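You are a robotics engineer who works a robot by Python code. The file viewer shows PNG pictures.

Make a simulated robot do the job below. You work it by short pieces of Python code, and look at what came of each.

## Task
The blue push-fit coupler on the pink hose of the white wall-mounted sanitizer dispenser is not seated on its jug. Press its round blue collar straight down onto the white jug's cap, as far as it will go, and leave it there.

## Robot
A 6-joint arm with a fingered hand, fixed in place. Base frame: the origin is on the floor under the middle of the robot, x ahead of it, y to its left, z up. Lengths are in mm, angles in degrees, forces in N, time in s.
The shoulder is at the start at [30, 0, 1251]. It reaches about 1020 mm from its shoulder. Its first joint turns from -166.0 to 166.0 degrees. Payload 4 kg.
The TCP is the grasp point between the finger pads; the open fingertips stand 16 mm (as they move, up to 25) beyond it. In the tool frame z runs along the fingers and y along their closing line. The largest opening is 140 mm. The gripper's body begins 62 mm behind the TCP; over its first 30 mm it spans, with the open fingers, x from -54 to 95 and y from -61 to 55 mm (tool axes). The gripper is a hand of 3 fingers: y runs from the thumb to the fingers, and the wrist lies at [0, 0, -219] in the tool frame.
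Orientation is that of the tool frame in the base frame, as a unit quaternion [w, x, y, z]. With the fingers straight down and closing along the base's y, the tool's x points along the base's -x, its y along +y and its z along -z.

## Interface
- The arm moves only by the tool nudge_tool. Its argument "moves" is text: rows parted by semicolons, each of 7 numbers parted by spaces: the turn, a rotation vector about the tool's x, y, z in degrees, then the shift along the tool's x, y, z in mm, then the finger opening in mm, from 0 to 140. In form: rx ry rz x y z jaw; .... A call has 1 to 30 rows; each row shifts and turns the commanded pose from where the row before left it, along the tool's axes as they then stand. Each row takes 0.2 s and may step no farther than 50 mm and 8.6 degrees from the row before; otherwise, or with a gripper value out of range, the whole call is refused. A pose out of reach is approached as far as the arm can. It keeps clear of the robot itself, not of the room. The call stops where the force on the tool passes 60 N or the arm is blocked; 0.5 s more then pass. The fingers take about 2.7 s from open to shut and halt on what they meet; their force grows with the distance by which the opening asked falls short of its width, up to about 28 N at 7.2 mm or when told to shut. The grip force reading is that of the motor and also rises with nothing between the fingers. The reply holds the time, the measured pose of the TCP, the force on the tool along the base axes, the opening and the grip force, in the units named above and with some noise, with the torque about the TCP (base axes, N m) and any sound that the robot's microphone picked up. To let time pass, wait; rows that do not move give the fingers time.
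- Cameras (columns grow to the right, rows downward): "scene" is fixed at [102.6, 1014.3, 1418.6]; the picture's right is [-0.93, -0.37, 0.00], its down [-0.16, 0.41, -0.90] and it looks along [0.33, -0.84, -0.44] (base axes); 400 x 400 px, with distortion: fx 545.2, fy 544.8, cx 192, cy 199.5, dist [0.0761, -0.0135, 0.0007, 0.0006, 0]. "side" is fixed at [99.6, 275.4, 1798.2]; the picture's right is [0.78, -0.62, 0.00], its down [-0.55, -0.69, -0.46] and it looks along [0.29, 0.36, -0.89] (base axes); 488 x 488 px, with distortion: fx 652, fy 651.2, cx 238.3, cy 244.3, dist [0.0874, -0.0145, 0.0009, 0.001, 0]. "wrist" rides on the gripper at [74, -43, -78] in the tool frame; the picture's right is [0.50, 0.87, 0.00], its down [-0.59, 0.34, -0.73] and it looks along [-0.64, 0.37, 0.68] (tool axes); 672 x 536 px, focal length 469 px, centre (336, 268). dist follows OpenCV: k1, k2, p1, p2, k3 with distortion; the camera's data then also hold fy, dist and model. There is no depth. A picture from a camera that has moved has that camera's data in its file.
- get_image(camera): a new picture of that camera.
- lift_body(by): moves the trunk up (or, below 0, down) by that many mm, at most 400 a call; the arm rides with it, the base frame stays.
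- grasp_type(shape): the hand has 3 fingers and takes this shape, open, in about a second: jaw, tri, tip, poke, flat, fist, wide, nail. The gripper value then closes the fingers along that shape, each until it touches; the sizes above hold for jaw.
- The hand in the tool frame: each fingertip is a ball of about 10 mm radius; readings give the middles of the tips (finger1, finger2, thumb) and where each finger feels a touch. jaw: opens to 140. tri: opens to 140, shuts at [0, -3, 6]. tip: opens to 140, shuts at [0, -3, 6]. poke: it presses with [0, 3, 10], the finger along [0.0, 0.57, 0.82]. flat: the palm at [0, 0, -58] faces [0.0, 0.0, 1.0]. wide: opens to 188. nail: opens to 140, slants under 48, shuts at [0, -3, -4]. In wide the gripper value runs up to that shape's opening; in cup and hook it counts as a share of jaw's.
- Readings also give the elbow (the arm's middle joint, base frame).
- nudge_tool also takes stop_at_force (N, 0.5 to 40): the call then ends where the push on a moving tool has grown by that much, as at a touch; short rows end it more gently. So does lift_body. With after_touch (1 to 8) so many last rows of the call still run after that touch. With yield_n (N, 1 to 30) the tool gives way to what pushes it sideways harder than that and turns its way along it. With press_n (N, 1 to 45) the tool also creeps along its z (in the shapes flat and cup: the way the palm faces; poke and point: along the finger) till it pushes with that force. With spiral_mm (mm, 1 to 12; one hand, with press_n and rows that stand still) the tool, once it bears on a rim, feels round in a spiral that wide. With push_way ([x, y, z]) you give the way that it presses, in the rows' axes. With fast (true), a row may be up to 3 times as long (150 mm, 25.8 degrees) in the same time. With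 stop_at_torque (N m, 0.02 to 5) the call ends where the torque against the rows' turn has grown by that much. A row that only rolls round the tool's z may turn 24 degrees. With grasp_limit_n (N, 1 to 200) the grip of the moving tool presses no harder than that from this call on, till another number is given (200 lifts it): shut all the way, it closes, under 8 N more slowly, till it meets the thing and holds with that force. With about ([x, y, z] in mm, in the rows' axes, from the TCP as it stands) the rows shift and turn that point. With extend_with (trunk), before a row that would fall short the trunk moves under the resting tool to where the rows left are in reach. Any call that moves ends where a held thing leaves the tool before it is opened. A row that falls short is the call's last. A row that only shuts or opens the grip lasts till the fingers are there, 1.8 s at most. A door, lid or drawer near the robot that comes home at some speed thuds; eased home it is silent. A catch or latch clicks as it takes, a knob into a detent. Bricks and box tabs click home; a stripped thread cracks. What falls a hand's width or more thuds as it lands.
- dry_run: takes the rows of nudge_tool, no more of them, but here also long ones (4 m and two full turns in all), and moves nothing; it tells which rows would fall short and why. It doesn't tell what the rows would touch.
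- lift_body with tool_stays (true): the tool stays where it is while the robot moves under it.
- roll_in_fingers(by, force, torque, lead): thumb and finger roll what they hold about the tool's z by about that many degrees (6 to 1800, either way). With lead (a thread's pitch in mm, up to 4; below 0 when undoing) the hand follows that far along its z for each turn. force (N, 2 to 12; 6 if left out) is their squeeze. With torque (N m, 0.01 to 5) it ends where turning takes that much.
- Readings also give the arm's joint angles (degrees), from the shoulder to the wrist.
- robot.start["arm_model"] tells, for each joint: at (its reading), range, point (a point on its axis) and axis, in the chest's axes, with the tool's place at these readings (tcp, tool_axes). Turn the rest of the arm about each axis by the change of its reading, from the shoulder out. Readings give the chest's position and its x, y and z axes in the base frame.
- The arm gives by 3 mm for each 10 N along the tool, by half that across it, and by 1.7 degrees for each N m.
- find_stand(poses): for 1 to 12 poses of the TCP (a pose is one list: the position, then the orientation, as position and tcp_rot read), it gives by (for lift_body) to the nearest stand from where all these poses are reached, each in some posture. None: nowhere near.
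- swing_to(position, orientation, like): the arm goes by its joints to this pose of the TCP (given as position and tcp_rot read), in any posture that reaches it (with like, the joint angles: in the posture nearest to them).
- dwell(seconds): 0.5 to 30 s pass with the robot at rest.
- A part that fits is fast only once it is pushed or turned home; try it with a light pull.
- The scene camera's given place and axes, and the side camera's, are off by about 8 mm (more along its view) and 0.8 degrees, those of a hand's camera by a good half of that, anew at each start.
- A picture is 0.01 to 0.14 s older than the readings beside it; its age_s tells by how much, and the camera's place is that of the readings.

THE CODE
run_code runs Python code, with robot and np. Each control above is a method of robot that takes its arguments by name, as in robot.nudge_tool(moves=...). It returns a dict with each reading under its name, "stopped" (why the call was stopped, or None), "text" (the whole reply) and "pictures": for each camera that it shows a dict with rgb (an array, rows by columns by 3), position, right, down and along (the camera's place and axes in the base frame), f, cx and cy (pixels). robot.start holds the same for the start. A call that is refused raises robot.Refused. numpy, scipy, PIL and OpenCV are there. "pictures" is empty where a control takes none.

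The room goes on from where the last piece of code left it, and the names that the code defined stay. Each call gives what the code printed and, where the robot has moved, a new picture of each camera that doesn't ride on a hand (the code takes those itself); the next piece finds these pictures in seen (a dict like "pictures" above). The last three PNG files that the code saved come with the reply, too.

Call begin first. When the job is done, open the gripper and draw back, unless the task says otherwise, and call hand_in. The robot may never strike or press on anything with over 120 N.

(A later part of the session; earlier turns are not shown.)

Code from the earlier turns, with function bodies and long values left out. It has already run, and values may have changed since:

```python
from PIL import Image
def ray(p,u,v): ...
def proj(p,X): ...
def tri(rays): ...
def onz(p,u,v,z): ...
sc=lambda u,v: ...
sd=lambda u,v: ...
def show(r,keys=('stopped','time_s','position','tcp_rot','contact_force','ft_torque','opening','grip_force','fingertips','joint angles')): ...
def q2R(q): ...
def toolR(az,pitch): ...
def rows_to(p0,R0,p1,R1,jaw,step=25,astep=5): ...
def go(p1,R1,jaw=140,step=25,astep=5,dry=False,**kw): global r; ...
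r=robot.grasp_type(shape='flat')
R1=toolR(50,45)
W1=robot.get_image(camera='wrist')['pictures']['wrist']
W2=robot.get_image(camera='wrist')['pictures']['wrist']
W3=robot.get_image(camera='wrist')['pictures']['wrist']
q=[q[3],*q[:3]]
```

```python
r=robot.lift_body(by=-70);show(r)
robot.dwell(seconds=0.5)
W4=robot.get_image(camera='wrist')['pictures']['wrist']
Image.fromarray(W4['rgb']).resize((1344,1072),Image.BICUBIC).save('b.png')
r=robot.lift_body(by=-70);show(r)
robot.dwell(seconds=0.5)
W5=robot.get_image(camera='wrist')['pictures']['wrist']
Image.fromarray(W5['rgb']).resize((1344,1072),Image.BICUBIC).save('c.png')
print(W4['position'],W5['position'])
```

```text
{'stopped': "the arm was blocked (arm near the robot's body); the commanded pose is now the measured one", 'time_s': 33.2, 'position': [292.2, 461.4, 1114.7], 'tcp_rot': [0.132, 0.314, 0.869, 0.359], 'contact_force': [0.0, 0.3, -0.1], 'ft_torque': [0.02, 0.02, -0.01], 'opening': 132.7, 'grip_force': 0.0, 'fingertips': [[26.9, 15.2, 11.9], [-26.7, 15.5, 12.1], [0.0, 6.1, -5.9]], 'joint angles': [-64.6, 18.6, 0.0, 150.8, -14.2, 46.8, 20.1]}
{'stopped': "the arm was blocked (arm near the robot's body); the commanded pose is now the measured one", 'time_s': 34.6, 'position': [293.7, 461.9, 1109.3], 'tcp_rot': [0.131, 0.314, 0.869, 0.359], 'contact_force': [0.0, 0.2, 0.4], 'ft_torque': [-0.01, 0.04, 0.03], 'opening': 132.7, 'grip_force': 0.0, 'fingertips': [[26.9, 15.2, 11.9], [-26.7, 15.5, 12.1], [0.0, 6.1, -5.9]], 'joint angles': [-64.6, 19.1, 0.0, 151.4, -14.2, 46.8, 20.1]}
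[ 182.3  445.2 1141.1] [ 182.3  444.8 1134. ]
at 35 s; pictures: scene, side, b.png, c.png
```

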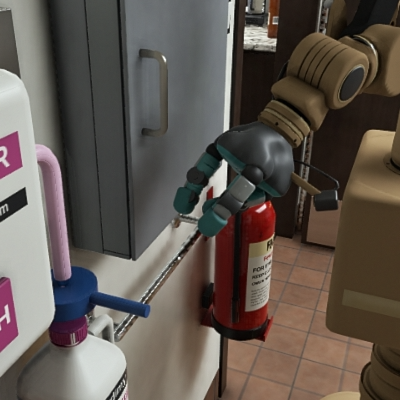

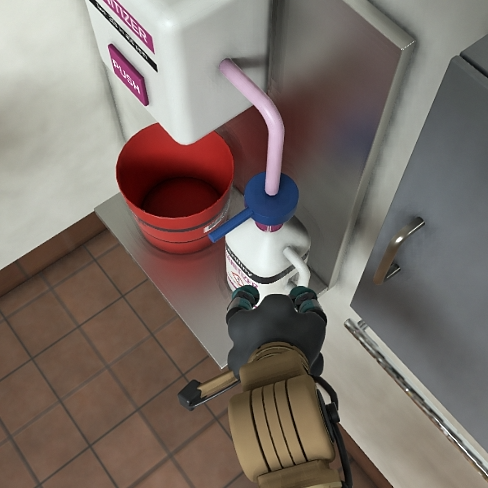

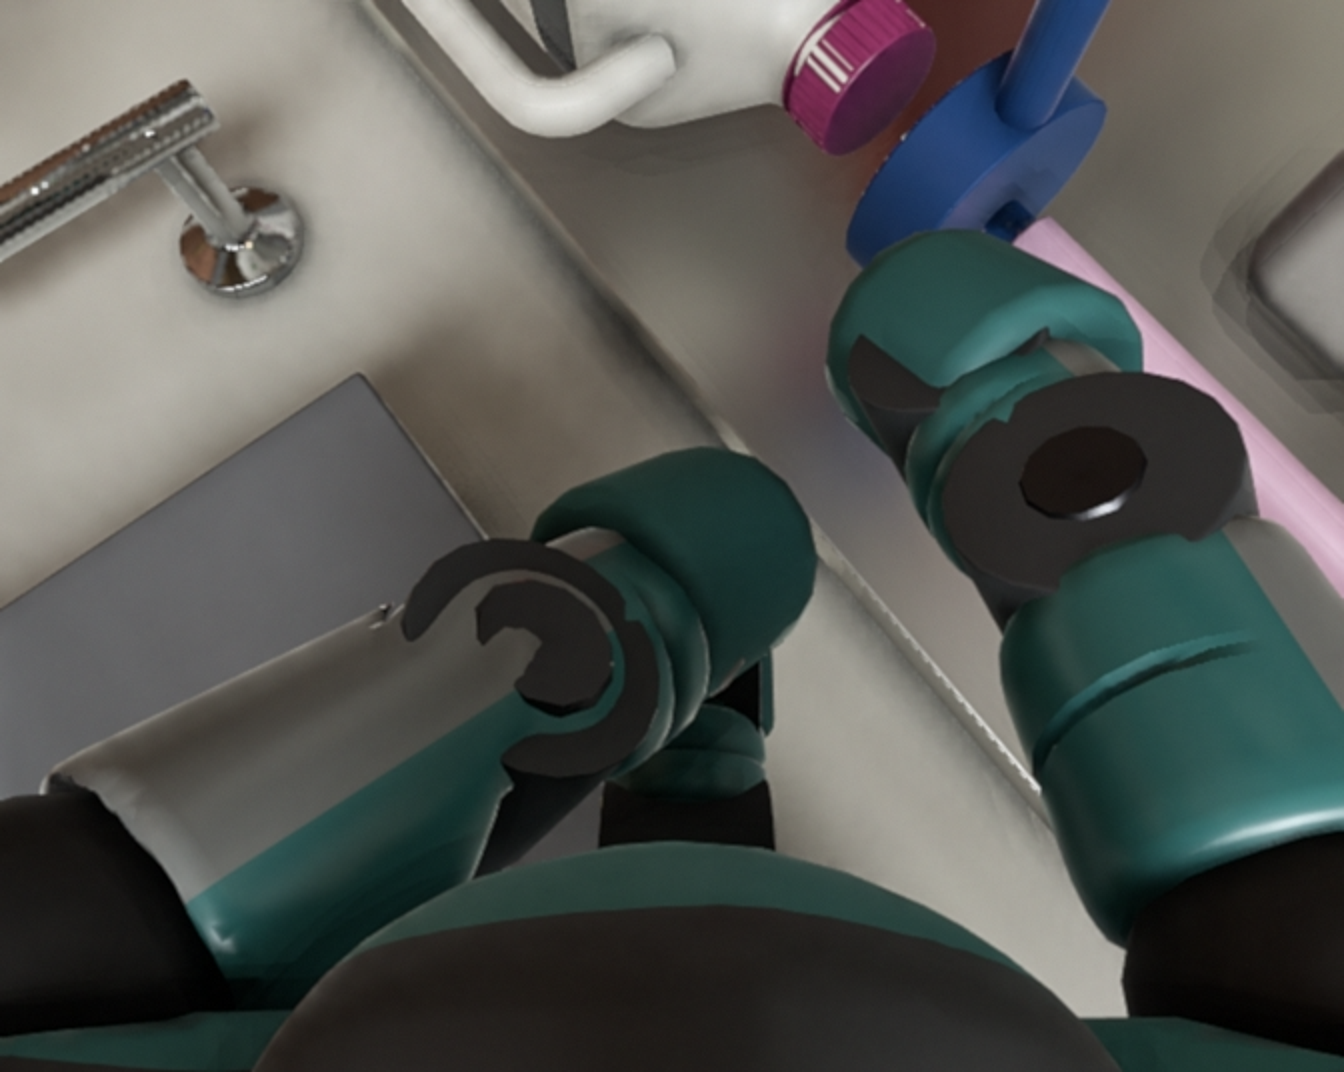

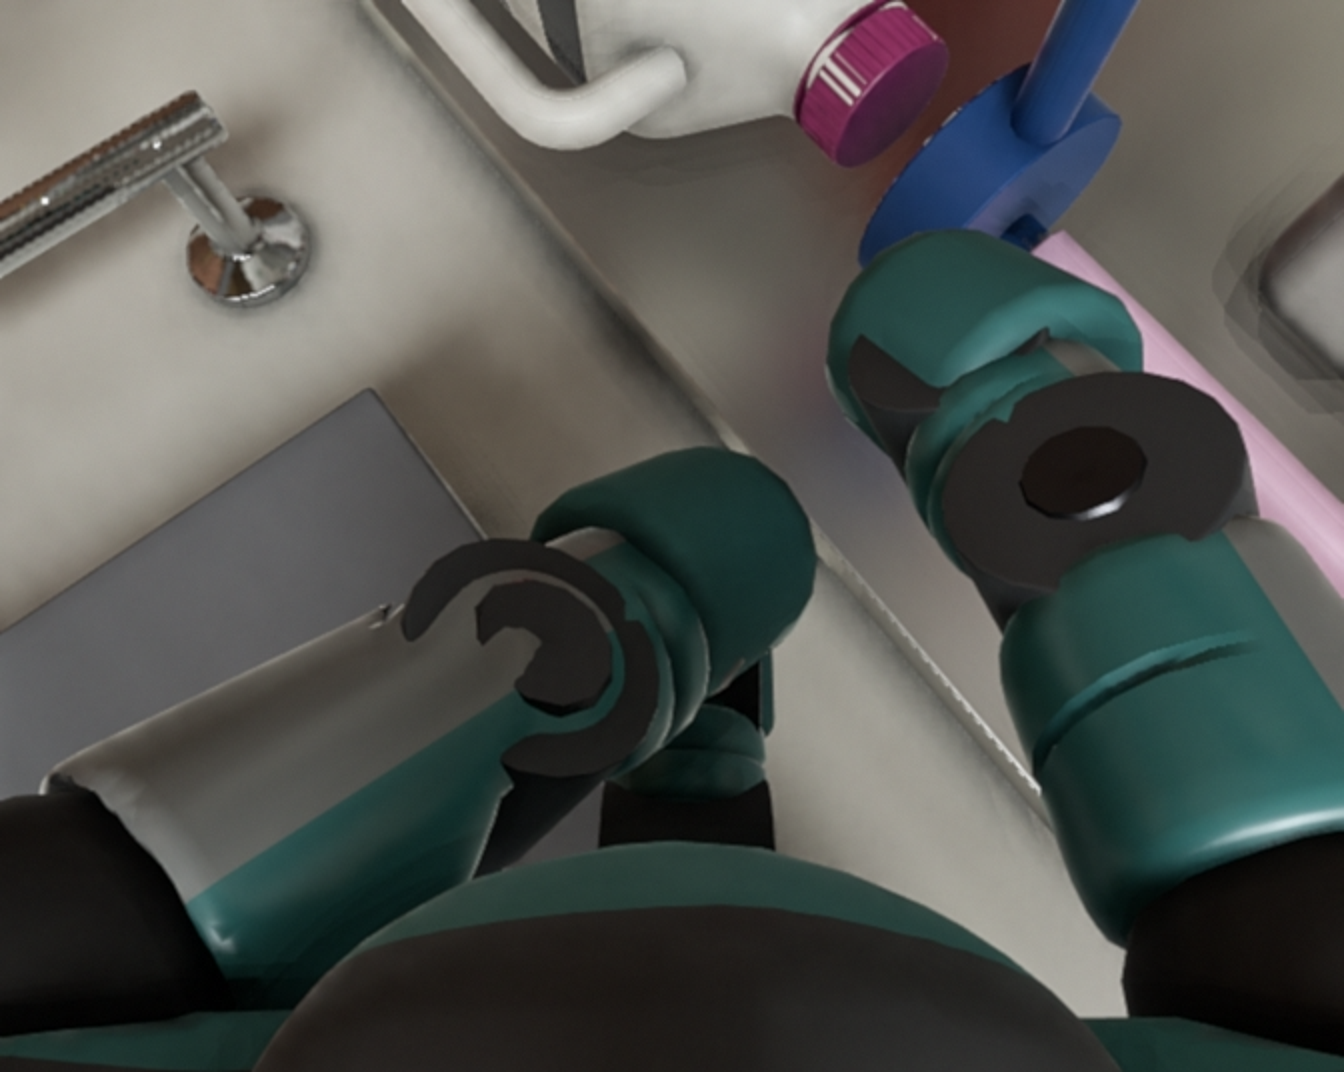

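```python
print(r['text'])
go([315,495,1150],R1,step=12)
print(r['text'])
```

```text
time_s: 34.6
position: [293.7, 461.9, 1109.3]
tcp_rot: [0.131, 0.314, 0.869, 0.359]
contact_force: [0.0, 0.2, 0.4]
ft_torque: [-0.01, 0.04, 0.03]
opening: 132.7
grip_force: 0.0
shape: flat
fingertips: [[26.9, 15.2, 11.9], [-26.7, 15.5, 12.1], [0.0, 6.1, -5.9]]
joint angles: [-64.6, 19.1, 0.0, 151.4, -14.2, 46.8, 20.1]
elbow: [80.2, 110.1, 1560.4]
trunk travel left (down, up): [-215.0, 375.0]
chest position: [-0.2, 1.0, 1215.3]
chest axes: [[1.0, 0.0, -0.0004], [0.0, 1.0, -0.0007], [0.0004, 0.0007, 1.0]]
stops so far: 2
stopped: the arm was blocked (arm near the robot's body); the commanded pose is now the measured one
{'stopped': None, 'time_s': 36.6, 'position': [314.6, 496.6, 1149.8], 'tcp_rot': [0.132, 0.315, 0.869, 0.358], 'contact_force': [-0.2, -0.2, 0.0], 'ft_torque': [-0.01, 0.02, 0.0], 'opening': 132.7, 'grip_force': 0.1, 'fingertips': [[26.9, 15.2, 11.9], [-26.7, 15.5, 12.1], [0.0, 6.1, -5.9]], 'joint angles': [-63.9, 16.8, 0.0, 140.2, -13.6, 46.8, 19.2]}
time_s: 36.6
position: [314.6, 496.6, 1149.8]
tcp_rot: [0.132, 0.315, 0.869, 0.358]
contact_force: [-0.2, -0.2, 0.0]
ft_torque: [-0.01, 0.02, 0.0]
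opening: 132.7
grip_force: 0.1
shape: flat
fingertips: [[26.9, 15.2, 11.9], [-26.7, 15.5, 12.1], [0.0, 6.1, -5.9]]
joint angles: [-63.9, 16.8, 0.0, 140.2, -13.6, 46.8, 19.2]
elbow: [75.1, 95.1, 1565.6]
joints allow a turn about the tool's z of: [150.0, -190.0]
trunk travel left (down, up): [-215.0, 375.0]
chest position: [-0.5, 0.5, 1214.8]
chest axes: [[1.0, 0.0, -0.0001], [0.0, 1.0, -0.0002], [0.0001, 0.0002, 1.0]]
stops so far: 2
at 37 s; pictures: scene, side
```

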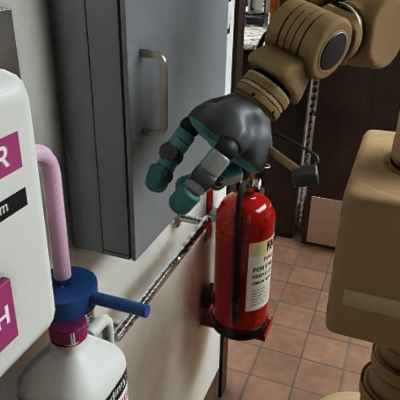

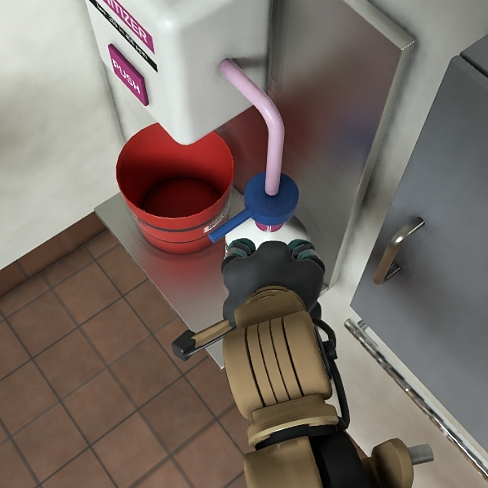

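```python
r=robot.lift_body(by=-100,tool_stays=True);show(r);print(r['chest position'],r['elbow'])
r=robot.dwell(seconds=0.5)
W6=robot.get_image(camera='wrist')['pictures']['wrist']
Image.fromarray(W6['rgb']).resize((1344,1072),Image.BICUBIC).save('c.png')
w=lambda W,u,v:ray(W,u/2-.25,v/2-.25)
print('hose end',tri([w(W1,877,54),w(W2,934,148),sc(313,385),sd(460,300)]))
for z in (1300,1350,1400,1450): print(onz(seen['side'],432,452,z))
go([410,595,1040],R1,dry=True)
```

```text
{'stopped': None, 'time_s': 38.6, 'position': [313.3, 496.2, 1151.8], 'tcp_rot': [0.132, 0.315, 0.869, 0.358], 'contact_force': [-0.5, 0.3, -0.1], 'ft_torque': [-0.03, 0.01, -0.01], 'opening': 132.7, 'grip_force': 0.0, 'fingertips': [[26.9, 15.2, 11.9], [-26.7, 15.5, 12.1], [0.0, 6.1, -5.9]], 'joint angles': [-64.0, 5.2, 0.0, 121.1, -13.6, 46.7, 19.2]}
[0.9, 0.4, 1117.3] [46.1, 32.4, 1483.4]
hose end (array([ 412.9618924 ,  608.7565563 , 1081.01329323]), [np.float64(5.9), np.float64(4.0), np.float64(4.5), np.float64(6.5)])
[ 266.06272188  257.69263135 1300.        ]
[ 249.35630659  259.4697659  1350.        ]
[ 232.64989131  261.24690045 1400.        ]
[ 215.94347603  263.024035   1450.        ]
would fall short: row 4, 5, 6, 7, 8 (row 4: the arm would meet the robot's body; short by 13.0 mm and 0.0 degrees; another posture of the arm reaches the last pose; with extend_with the robot looks for a place from which the rows are in reach)
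fingertips at the last pose, as now bent (base frame): [[403.0, 626.0, 1042.0], [444.0, 592.0, 1043.0], [411.0, 594.0, 1048.0]]
at 39 s; pictures: scene, side, c.png
```

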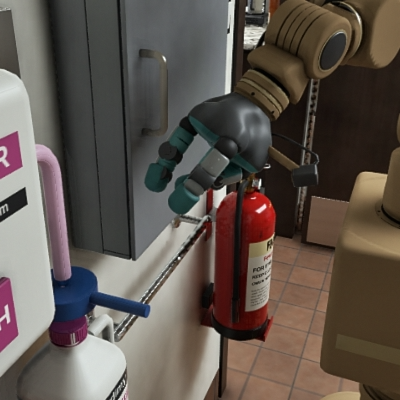

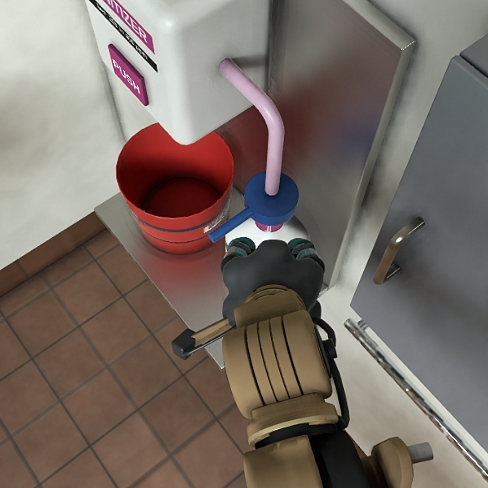

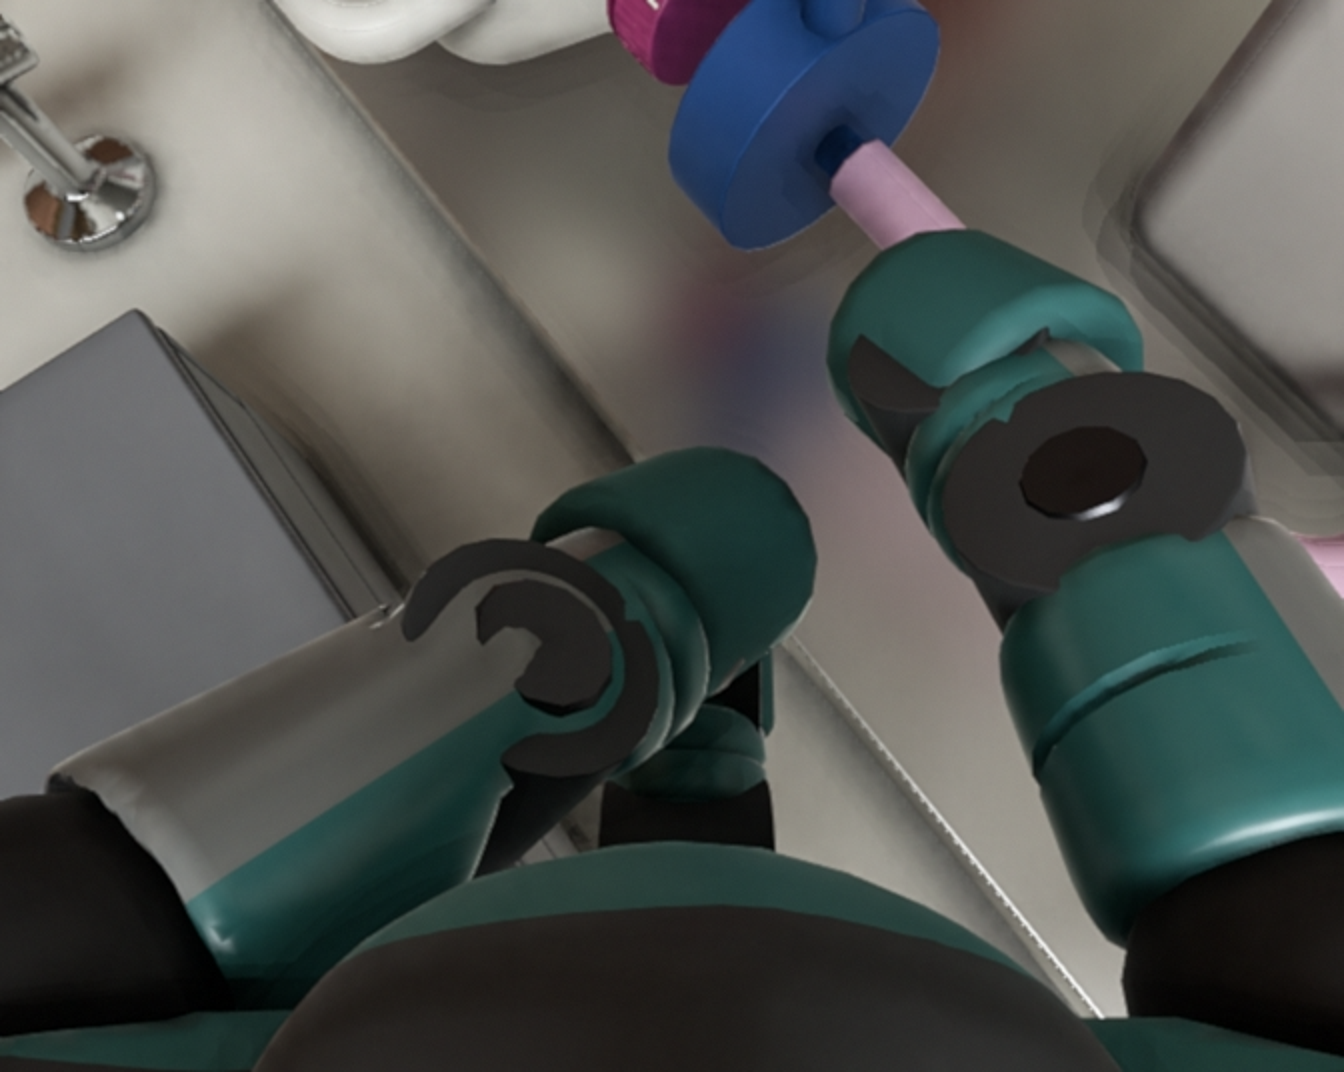

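```python
def Q(R):
    q=R.as_quat();return [float(q[3]),*map(float,q[:3])]
for az,pi in [(50,45),(50,30),(60,45),(35,45),(20,45),(50,60),(50,15),(0,45)]:
    R=toolR(az,pi)
    rows=rows_to(r['position'],q2R(r['tcp_rot']),[410,595,1050],R,140,step=10,astep=3)
    t=robot.dry_run(moves='; '.join(rows))['text'].split('\n')[0]
    print(az,pi,len(rows),t)
    print('   ',robot.find_stand(poses=[[410,595,1050,*Q(R)]])['text'],'|',robot.find_stand(poses=[[410,595,1050,*Q(R)],[410,595,1095,*Q(R)]])['text'])
print(robot.start['text'])
```

```text
50 45 18 would fall short: row 9, 10, 11, 12, 13, 14, 15, 16, 17, 18 (row 9: the arm would meet the robot's body; short by 10.0 mm and 0.0 degrees; another posture of the arm reaches the last pose; with extend_with the robot looks for a place from which the rows are in reach)
    by: 0.0 | by: 0.0
50 30 18 would fall short: row 9, 10, 11, 12, 13, 14, 15, 16, 17, 18 (row 9: the arm would meet the robot's body; short by 10.0 mm and 1.0 degrees; another posture of the arm reaches the last pose; with extend_with the robot looks for a place from which the rows are in reach)
    by: 0.0 | by: 0.0
60 45 18 would fall short: row 9, 10, 11, 12, 13, 14, 15, 16, 17, 18 (row 9: the arm would meet the robot's body; short by 10.0 mm and 1.0 degrees; another posture of the arm reaches the last pose; with extend_with the robot looks for a place from which the rows are in reach)
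    by: 0.0 | by: 0.0
35 45 18 would fall short: row 8, 9, 10, 11, 12, 13, 14, 15, 16, 17, 18 (row 8: the arm would meet the robot's body; short by 4.0 mm and 0.0 degrees; another posture of the arm reaches the last pose; with extend_with the robot looks for a place from which the rows are in reach)
    by: 0.0 | by: 0.0
20 45 18 would fall short: row 8, 9, 10, 11, 12, 13, 14, 15, 16, 17, 18 (row 8: the arm would meet the robot's body; short by 7.0 mm and 1.0 degrees; another posture of the arm reaches the last pose; with extend_with the robot looks for a place from which the rows are in reach)
    by: 0.0 | by: 0.0
50 60 18 would fall short: row 8, 9, 10, 11, 12, 13, 14, 15, 16, 17, 18 (row 8: the arm would meet the robot's body; short by 7.0 mm and 1.0 degrees; another posture of the arm reaches the last pose; with extend_with the robot looks for a place from which the rows are in reach)
    by: 0.0 | by: 0.0
50 15 18 would fall short: row 8, 9, 10, 11, 12, 13, 14, 15, 16, 17, 18 (row 8: the arm would meet the robot's body; short by 4.0 mm and 1.0 degrees; another posture of the arm reaches the last pose; with extend_with the robot looks for a place from which the rows are in reach)
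    by: 0.0 | by: 0.0
0 45 18 would fall short: row 7, 8, 9, 10, 11, 12, 13, 14, 15, 16, 17, 18 (row 7: the arm would meet the robot's body; short by 4.0 mm and 1.0 degrees; another posture of the arm reaches the last pose; with extend_with the robot looks for a place from which the rows are in reach)
    by: 0.0 | by: 100.0
time_s: 0.0
position: [284.7, 234.2, 1239.6]
tcp_rot: [-0.001, 0.0, 1.0, 0.0]
contact_force: [0.0, -0.5, 0.3]
ft_torque: [0.0, 0.03, 0.0]
opening: 139.9
grip_force: 0.1
shape: jaw
fingertips: [[69.0, 40.0, 6.6], [-68.9, 39.2, 6.1], [0.6, -79.5, 6.3]]
joint angles: [-42.7, -8.3, 0.0, 117.1, 0.0, 90.0, -47.3]
elbow: [-8.2, -35.7, 1611.0]
trunk travel left (down, up): [-250.0, 340.0]
chest position: [0.2, -0.3, 1249.8]
chest axes: [[1.0, 0.0, -0.0001], [0.0, 1.0, -0.0001], [0.0001, 0.0001, 1.0]]
at 39 s; pictures: scene, side
```

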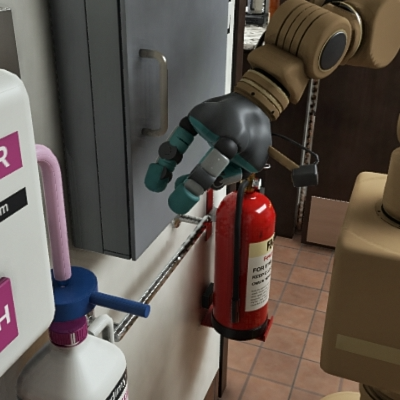

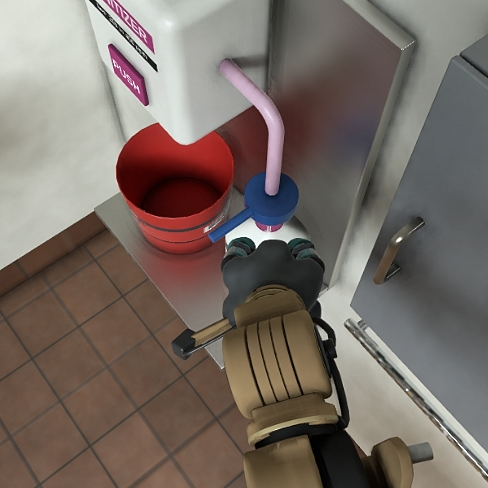

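```python
def ik(p,R,zc):
    wv=np.array(p)-219*R.apply([0,0,1.])-np.array([30,0,zc])
    j1=-np.degrees(np.arctan2(wv[1],wv[0]));rad=np.hypot(*wv[:2])-100;h=wv[2]
    D=np.hypot(rad,h);th=np.degrees(np.arctan2(rad,h))
    a=th-np.degrees(np.arccos((364**2+D*D-335**2)/(2*364*D)))
    b=th+np.degrees(np.arccos((335**2+D*D-364**2)/(2*335*D)))
    return np.round([j1,a,b],1)
print(ik(r['position'],R1,r['chest position'][2]),r['joint angles'])
p0=np.array(r['position']);p1=np.array([410,595,1050.])
for t in np.linspace(0.3,1.3,11):
    p=p0+t*(p1-p0)
    d=q2R(r['tcp_rot']).inv().apply(p-p0)
    tx=robot.dry_run(moves=f'0 0 0 {d[0]:.1f} {d[1]:.1f} {d[2]:.1f} 140')['text'].split('\n')[0]
    print(p.round(),ik(p,R1,r['chest position'][2]),robot.find_stand(poses=[[*map(float,p),*Q(R1)]])['text'],tx)
```

```text
[-64.1   5.3 121.2] [-64.0, 5.2, 0.0, 121.2, -13.6, 46.7, 19.2]
[ 342.  526. 1121.] [-62.4  13.8 125.6] by: 0.0 every row is in reach
[ 352.  536. 1111.] [-61.9  16.6 126.7] by: 0.0 every row is in reach
[ 362.  546. 1101.] [-61.5  19.4 127.7] by: -100.0 would fall short: row 1 (row 1: the arm would meet the robot's body; short by 11.0 mm and 0.0 degrees; the last pose is in reach with the trunk moved by -50.0 mm; with extend_with the robot looks for a place from which the rows are in reach)
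[ 371.  556. 1091.] [-61.   22.2 128.6] by: -100.0 would fall short: row 1 (row 1: the arm would meet the robot's body; short by 30.0 mm and 0.0 degrees; the last pose is in reach with the trunk moved by -50.0 mm; with extend_with the robot looks for a place from which the rows are in reach)
[ 381.  565. 1080.] [-60.6  24.9 129.3] by: -100.0 would fall short: row 1 (row 1: the arm would meet the robot's body; short by 45.0 mm and 0.0 degrees; the last pose is in reach with the trunk moved by 50.0 mm; with extend_with the robot looks for a place from which the rows are in reach)
[ 391.  575. 1070.] [-60.2  27.6 129.8] by: 0.0 would fall short: row 1 (row 1: the arm would meet the robot's body; short by 61.0 mm and 0.0 degrees; another posture of the arm reaches the last pose; with extend_with the robot looks for a place from which the rows are in reach)
[ 400.  585. 1060.] [-59.9  30.3 130.3] by: 0.0 would fall short: row 1 (row 1: the arm would meet the robot's body; short by 80.0 mm and 0.0 degrees; another posture of the arm reaches the last pose; with extend_with the robot looks for a place from which the rows are in reach)
[ 410.  595. 1050.] [-59.5  33.  130.5] by: 0.0 would fall short: row 1 (row 1: the arm would meet the robot's body; short by 96.0 mm and 0.0 degrees; another posture of the arm reaches the last pose; with extend_with the robot looks for a place from which the rows are in reach)
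[ 420.  605. 1040.] [-59.2  35.7 130.7] by: 0.0 would fall short: row 1 (row 1: the arm would meet the robot's body; short by 113.0 mm and 0.0 degrees; another posture of the arm reaches the last pose; with extend_with the robot looks for a place from which the rows are in reach)
[ 429.  615. 1030.] [-58.9  38.3 130.7] by: 0.0 would fall short: row 1 (row 1: the arm would meet the robot's body; short by 130.0 mm and 0.0 degrees; another posture of the arm reaches the last pose; with extend_with the robot looks for a place from which the rows are in reach)
[ 439.  625. 1020.] [-58.5  41.  130.6] by: 0.0 would fall short: row 1 (row 1: the arm would meet the robot's body; short by 148.0 mm and 0.0 degrees; another posture of the arm reaches the last pose; with extend_with the robot looks for a place from which the rows are in reach)
at 39 s; pictures: scene, side
```

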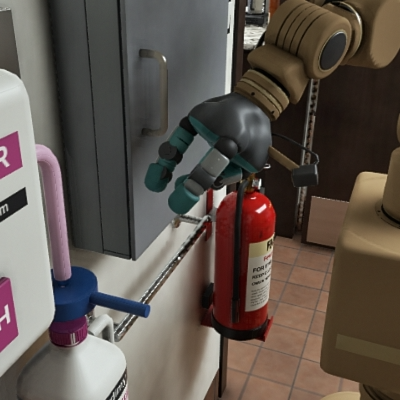

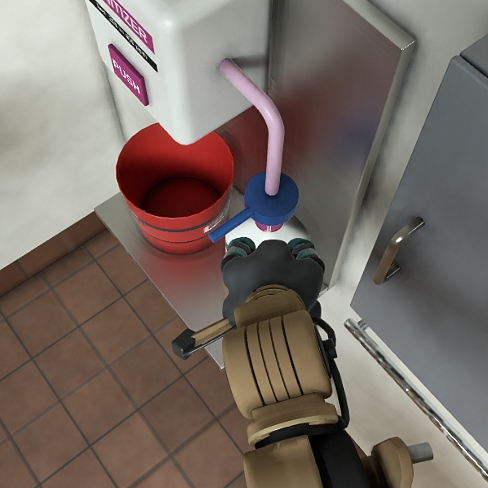

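```python
zc=r['chest position'][2]
def fk(j1,a,b,R,zc):
    j1,a,b=np.radians([j1,a,b])
    rad=364*np.sin(a)+335*np.sin(b)+100;h=364*np.cos(a)+335*np.cos(b)
    return np.array([30+rad*np.cos(-j1),rad*np.sin(-j1),zc+h])+219*R.apply([0,0,1.])
As=[14,17,20,23,26,29,32,36,40]
print(As)
for j1 in [-45,-50,-55,-60,-65,-70,-75,-80,-90,-100]:
    R=toolR(-j1-10,45)
    out=[]
    for a in As:
        p=fk(j1,a,135,R,zc)
        out.append('ok ' if robot.find_stand(poses=[[*map(float,p),*Q(R)]]).get('by')==0 else ' X ')
    print(j1,' '.join(out))
```

```text
[14, 17, 20, 23, 26, 29, 32, 36, 40]
-45 ok  ok  ok  ok  ok  ok  ok  ok  ok 
-50 ok  ok  ok  ok  ok  ok  ok  ok  ok 
-55 ok  ok  ok  ok  ok  ok  ok  ok  ok 
-60 ok  ok   X   X   X  ok  ok  ok  ok 
-65 ok  ok   X   X   X  ok  ok  ok  ok 
-70 ok  ok   X   X   X  ok  ok  ok  ok 
-75  X  ok   X   X   X  ok  ok  ok  ok 
-80  X  ok   X   X   X  ok  ok  ok  ok 
-90  X   X   X   X   X   X   X   X   X 
-100  X   X   X   X   X   X   X   X   X
at 39 s; pictures: scene, side
```

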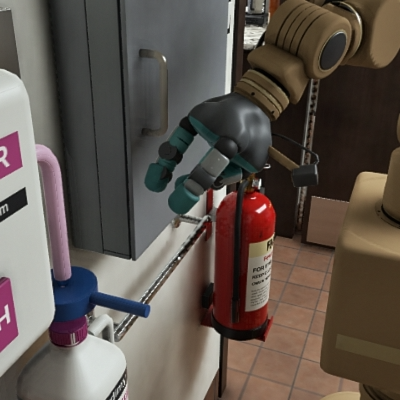

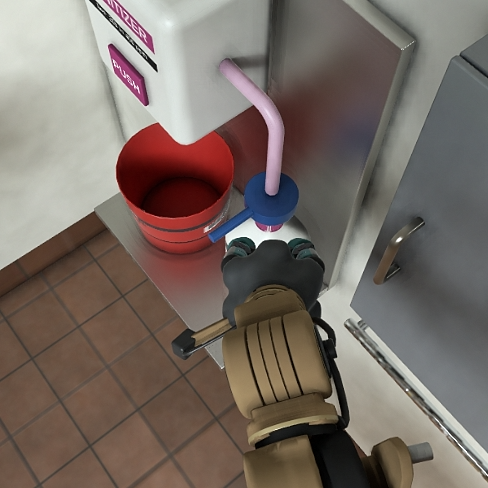

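```python
for rad in (400,):
  for j1 in [-51,-53,-55,-57,-59]:
    R=toolR(80,45)
    out=[]
    for h in [110,90,70,55,40,25,10,-5,-20]:
        wv=np.array([30+rad*np.cos(np.radians(-j1)),rad*np.sin(np.radians(-j1)),zc+h])
        p=wv+219*R.apply([0,0,1.])
        out.append(('ok' if robot.find_stand(poses=[[*map(float,p),*Q(R)]]).get('by')==0 else 'XX')+str(ik(p,R,zc)[1:]))
    print(rad,j1,wv[:2].round(),' '.join(out))
print(onz(seen['side'],432,452,1300),onz(seen['side'],432,452,1350))
```

```text
400 -51 [282. 311.] ok[ 11.6 137.4] ok[ 14.6 141.5] ok[ 17.8 145.7] ok[ 20.3 148.8] ok[ 22.9 151.8] ok[ 25.6 154.8] ok[ 28.4 157.8] ok[ 31.3 160.7] ok[ 34.2 163.4]
400 -53 [271. 319.] ok[ 11.6 137.4] ok[ 14.6 141.5] ok[ 17.8 145.7] ok[ 20.3 148.8] ok[ 22.9 151.8] ok[ 25.6 154.8] ok[ 28.4 157.8] ok[ 31.3 160.7] ok[ 34.2 163.4]
400 -55 [259. 328.] ok[ 11.6 137.4] ok[ 14.6 141.5] ok[ 17.8 145.7] ok[ 20.3 148.8] ok[ 22.9 151.8] ok[ 25.6 154.8] ok[ 28.4 157.8] ok[ 31.3 160.7] ok[ 34.2 163.4]
400 -57 [248. 335.] ok[ 11.6 137.4] ok[ 14.6 141.5] ok[ 17.8 145.7] XX[ 20.3 148.8] XX[ 22.9 151.8] XX[ 25.6 154.8] ok[ 28.4 157.8] ok[ 31.3 160.7] ok[ 34.2 163.4]
400 -59 [236. 343.] ok[ 11.6 137.4] ok[ 14.6 141.5] XX[ 17.8 145.7] XX[ 20.3 148.8] XX[ 22.9 151.8] XX[ 25.6 154.8] ok[ 28.4 157.8] ok[ 31.3 160.7] ok[ 34.2 163.4]
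[ 266.06272188  257.69263135 1300.        ] [ 249.35630659  259.4697659  1350.        ]
at 39 s; pictures: scene, side
```

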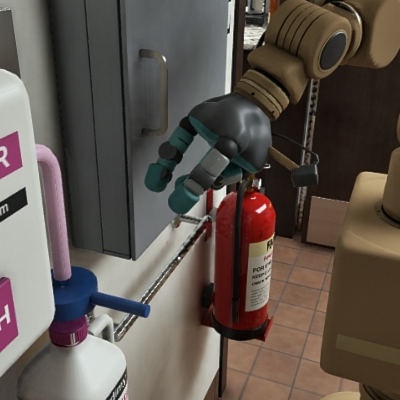

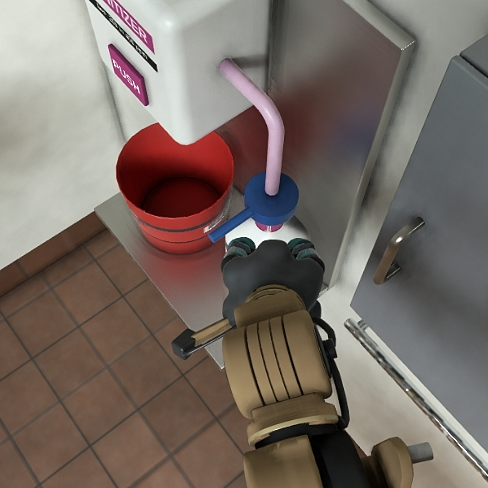

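```python
R2=toolR(78,45)
pc=np.array([271,319,1280.])+219*R2.apply([0,0,1.]);print(pc)
go(pc,R2,dry=True,step=10,astep=3)
go(pc,R2,step=10,astep=3)
```

```text
[ 303.19645286  470.47240152 1125.14361492]
every row is in reach
fingertips at the last pose, as now bent (base frame): [[281.0, 494.0, 1127.0], [334.0, 484.0, 1127.0], [304.0, 470.0, 1133.0]]
{'stopped': None, 'time_s': 41.5, 'position': [303.8, 469.3, 1125.6], 'tcp_rot': [0.041, 0.098, 0.918, 0.383], 'contact_force': [0.1, -0.2, 0.2], 'ft_torque': [-0.04, -0.01, 0.04], 'opening': 132.7, 'grip_force': 0.0, 'fingertips': [[26.9, 15.2, 11.9], [-26.7, 15.5, 12.1], [0.0, 6.1, -5.9]], 'joint angles': [-52.8, 4.6, 0.0, 127.0, 23.1, 49.8, -33.6]}
at 42 s; pictures: scene, side
```

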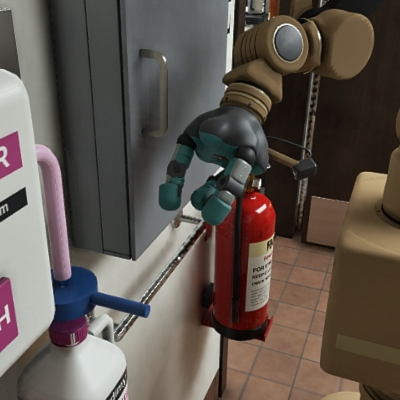

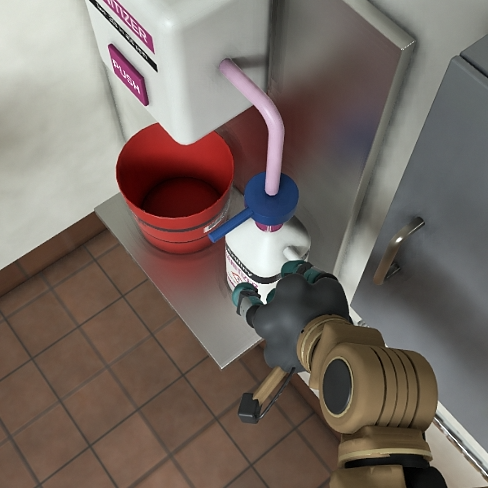

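```python
W7=robot.get_image(camera='wrist')['pictures']['wrist']
Image.fromarray(W7['rgb']).resize((1344,1072),Image.BICUBIC).save('c.png')
r=robot.lift_body(by=170,tool_stays=True);show(r);print(r['chest position'],r['elbow'])
r=robot.dwell(seconds=0.5);show(r)
go([335,510,1110],R1,dry=True,step=8,astep=3)
go([412,597,1045],R1,dry=True,step=8,astep=3)
```

```text
{'stopped': None, 'time_s': 44.6, 'position': [303.8, 469.4, 1124.6], 'tcp_rot': [0.041, 0.098, 0.918, 0.383], 'contact_force': [-0.6, -0.4, 0.4], 'ft_torque': [0.02, -0.01, -0.01], 'opening': 132.7, 'grip_force': 0.1, 'fingertips': [[26.9, 15.2, 11.9], [-26.7, 15.5, 12.1], [0.0, 6.1, -5.9]], 'joint angles': [-52.8, 31.6, 0.0, 161.3, 23.1, 49.8, -33.5]}
[-1.3, 0.6, 1285.5] [144.7, 151.9, 1597.3]
{'stopped': None, 'time_s': 45.1, 'position': [303.7, 469.4, 1125.1], 'tcp_rot': [0.042, 0.097, 0.918, 0.383], 'contact_force': [0.5, 0.5, 0.1], 'ft_torque': [0.01, -0.03, -0.02], 'opening': 132.7, 'grip_force': 0.1, 'fingertips': [[26.9, 15.2, 11.9], [-26.7, 15.5, 12.1], [0.0, 6.1, -5.9]], 'joint angles': [-52.8, 31.5, 0.0, 161.2, 23.1, 49.8, -33.5]}
every row is in reach
fingertips at the last pose, as now bent (base frame): [[327.0, 542.0, 1112.0], [369.0, 508.0, 1112.0], [335.0, 510.0, 1118.0]]
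every row is in reach
fingertips at the last pose, as now bent (base frame): [[404.0, 629.0, 1046.0], [445.0, 595.0, 1047.0], [412.0, 597.0, 1053.0]]
at 45 s; pictures: scene, side, c.png
```

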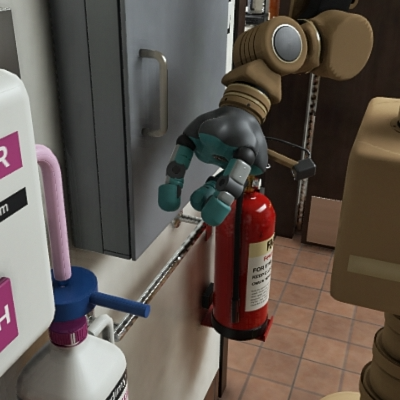

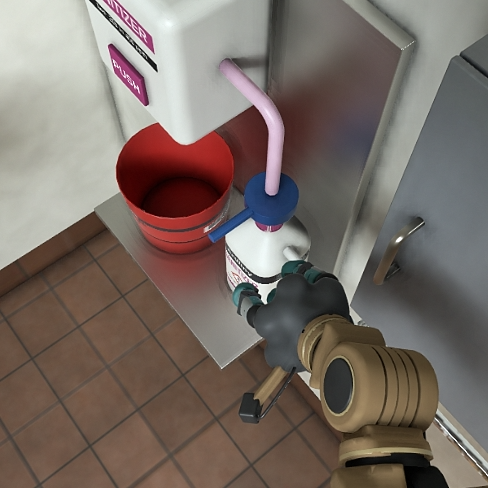

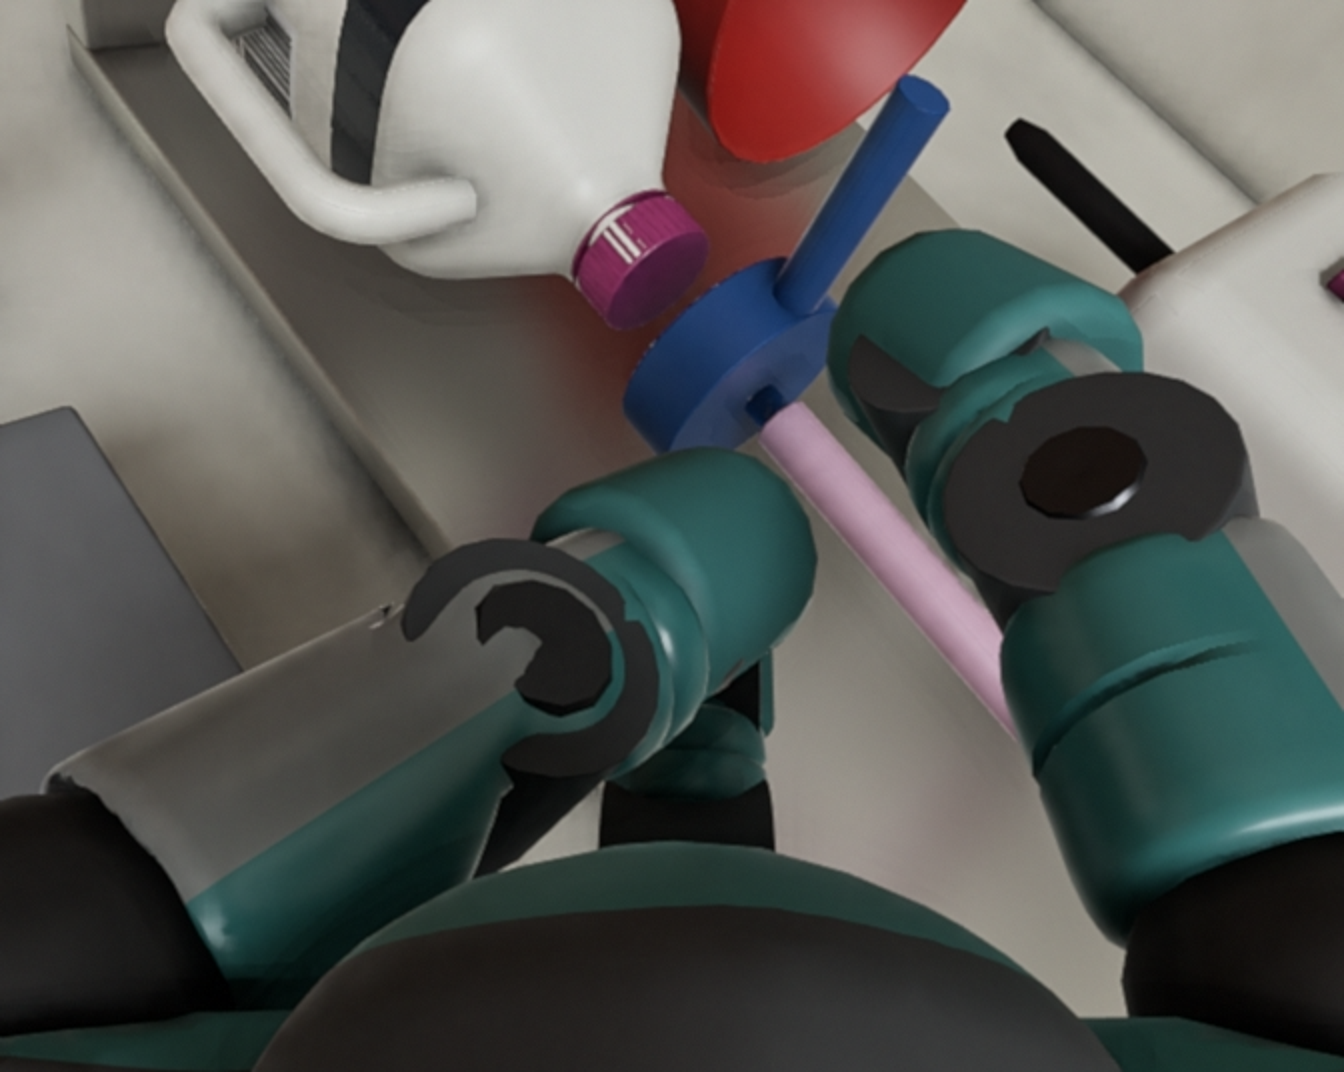

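```python
go([348,528,1112],R1,step=8,astep=2.5)
r=robot.dwell(seconds=0.5);show(r)
W8=robot.get_image(camera='wrist')['pictures']['wrist']
Image.fromarray(W8['rgb']).resize((1344,1072),Image.BICUBIC).save('c.png')
def fixed(names=('a.png','b.png')):
    S=robot.get_image(camera='scene')['pictures']['scene'];D=robot.get_image(camera='side')['pictures']['side']
    Image.fromarray(S['rgb']).crop((0,180,200,380)).resize((1000,1000),Image.BICUBIC).save(names[0])
    Image.fromarray(D['rgb']).crop((180,130,380,330)).resize((1000,1000),Image.BICUBIC).save(names[1])
    return S,D
S8,D8=fixed();r8=r
```

```text
{'stopped': None, 'time_s': 48.1, 'position': [347.7, 529.0, 1110.5], 'tcp_rot': [0.127, 0.317, 0.868, 0.36], 'contact_force': [0.0, 0.3, 0.3], 'ft_torque': [-0.03, 0.0, -0.01], 'opening': 132.7, 'grip_force': 0.1, 'fingertips': [[26.9, 15.2, 11.9], [-26.7, 15.5, 12.1], [0.0, 6.1, -5.9]], 'joint angles': [-61.8, 38.1, 0.0, 155.5, -11.1, 46.1, 16.3]}
{'stopped': None, 'time_s': 48.6, 'position': [347.7, 528.9, 1110.5], 'tcp_rot': [0.127, 0.317, 0.868, 0.36], 'contact_force': [-0.5, 0.2, 0.3], 'ft_torque': [-0.02, 0.01, -0.01], 'opening': 132.7, 'grip_force': 0.0, 'fingertips': [[26.9, 15.2, 11.9], [-26.7, 15.5, 12.1], [0.0, 6.1, -5.9]], 'joint angles': [-61.8, 38.1, 0.0, 155.5, -11.0, 46.1, 16.3]}
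at 49 s; pictures: scene, side, c.png, a.png, b.png
```

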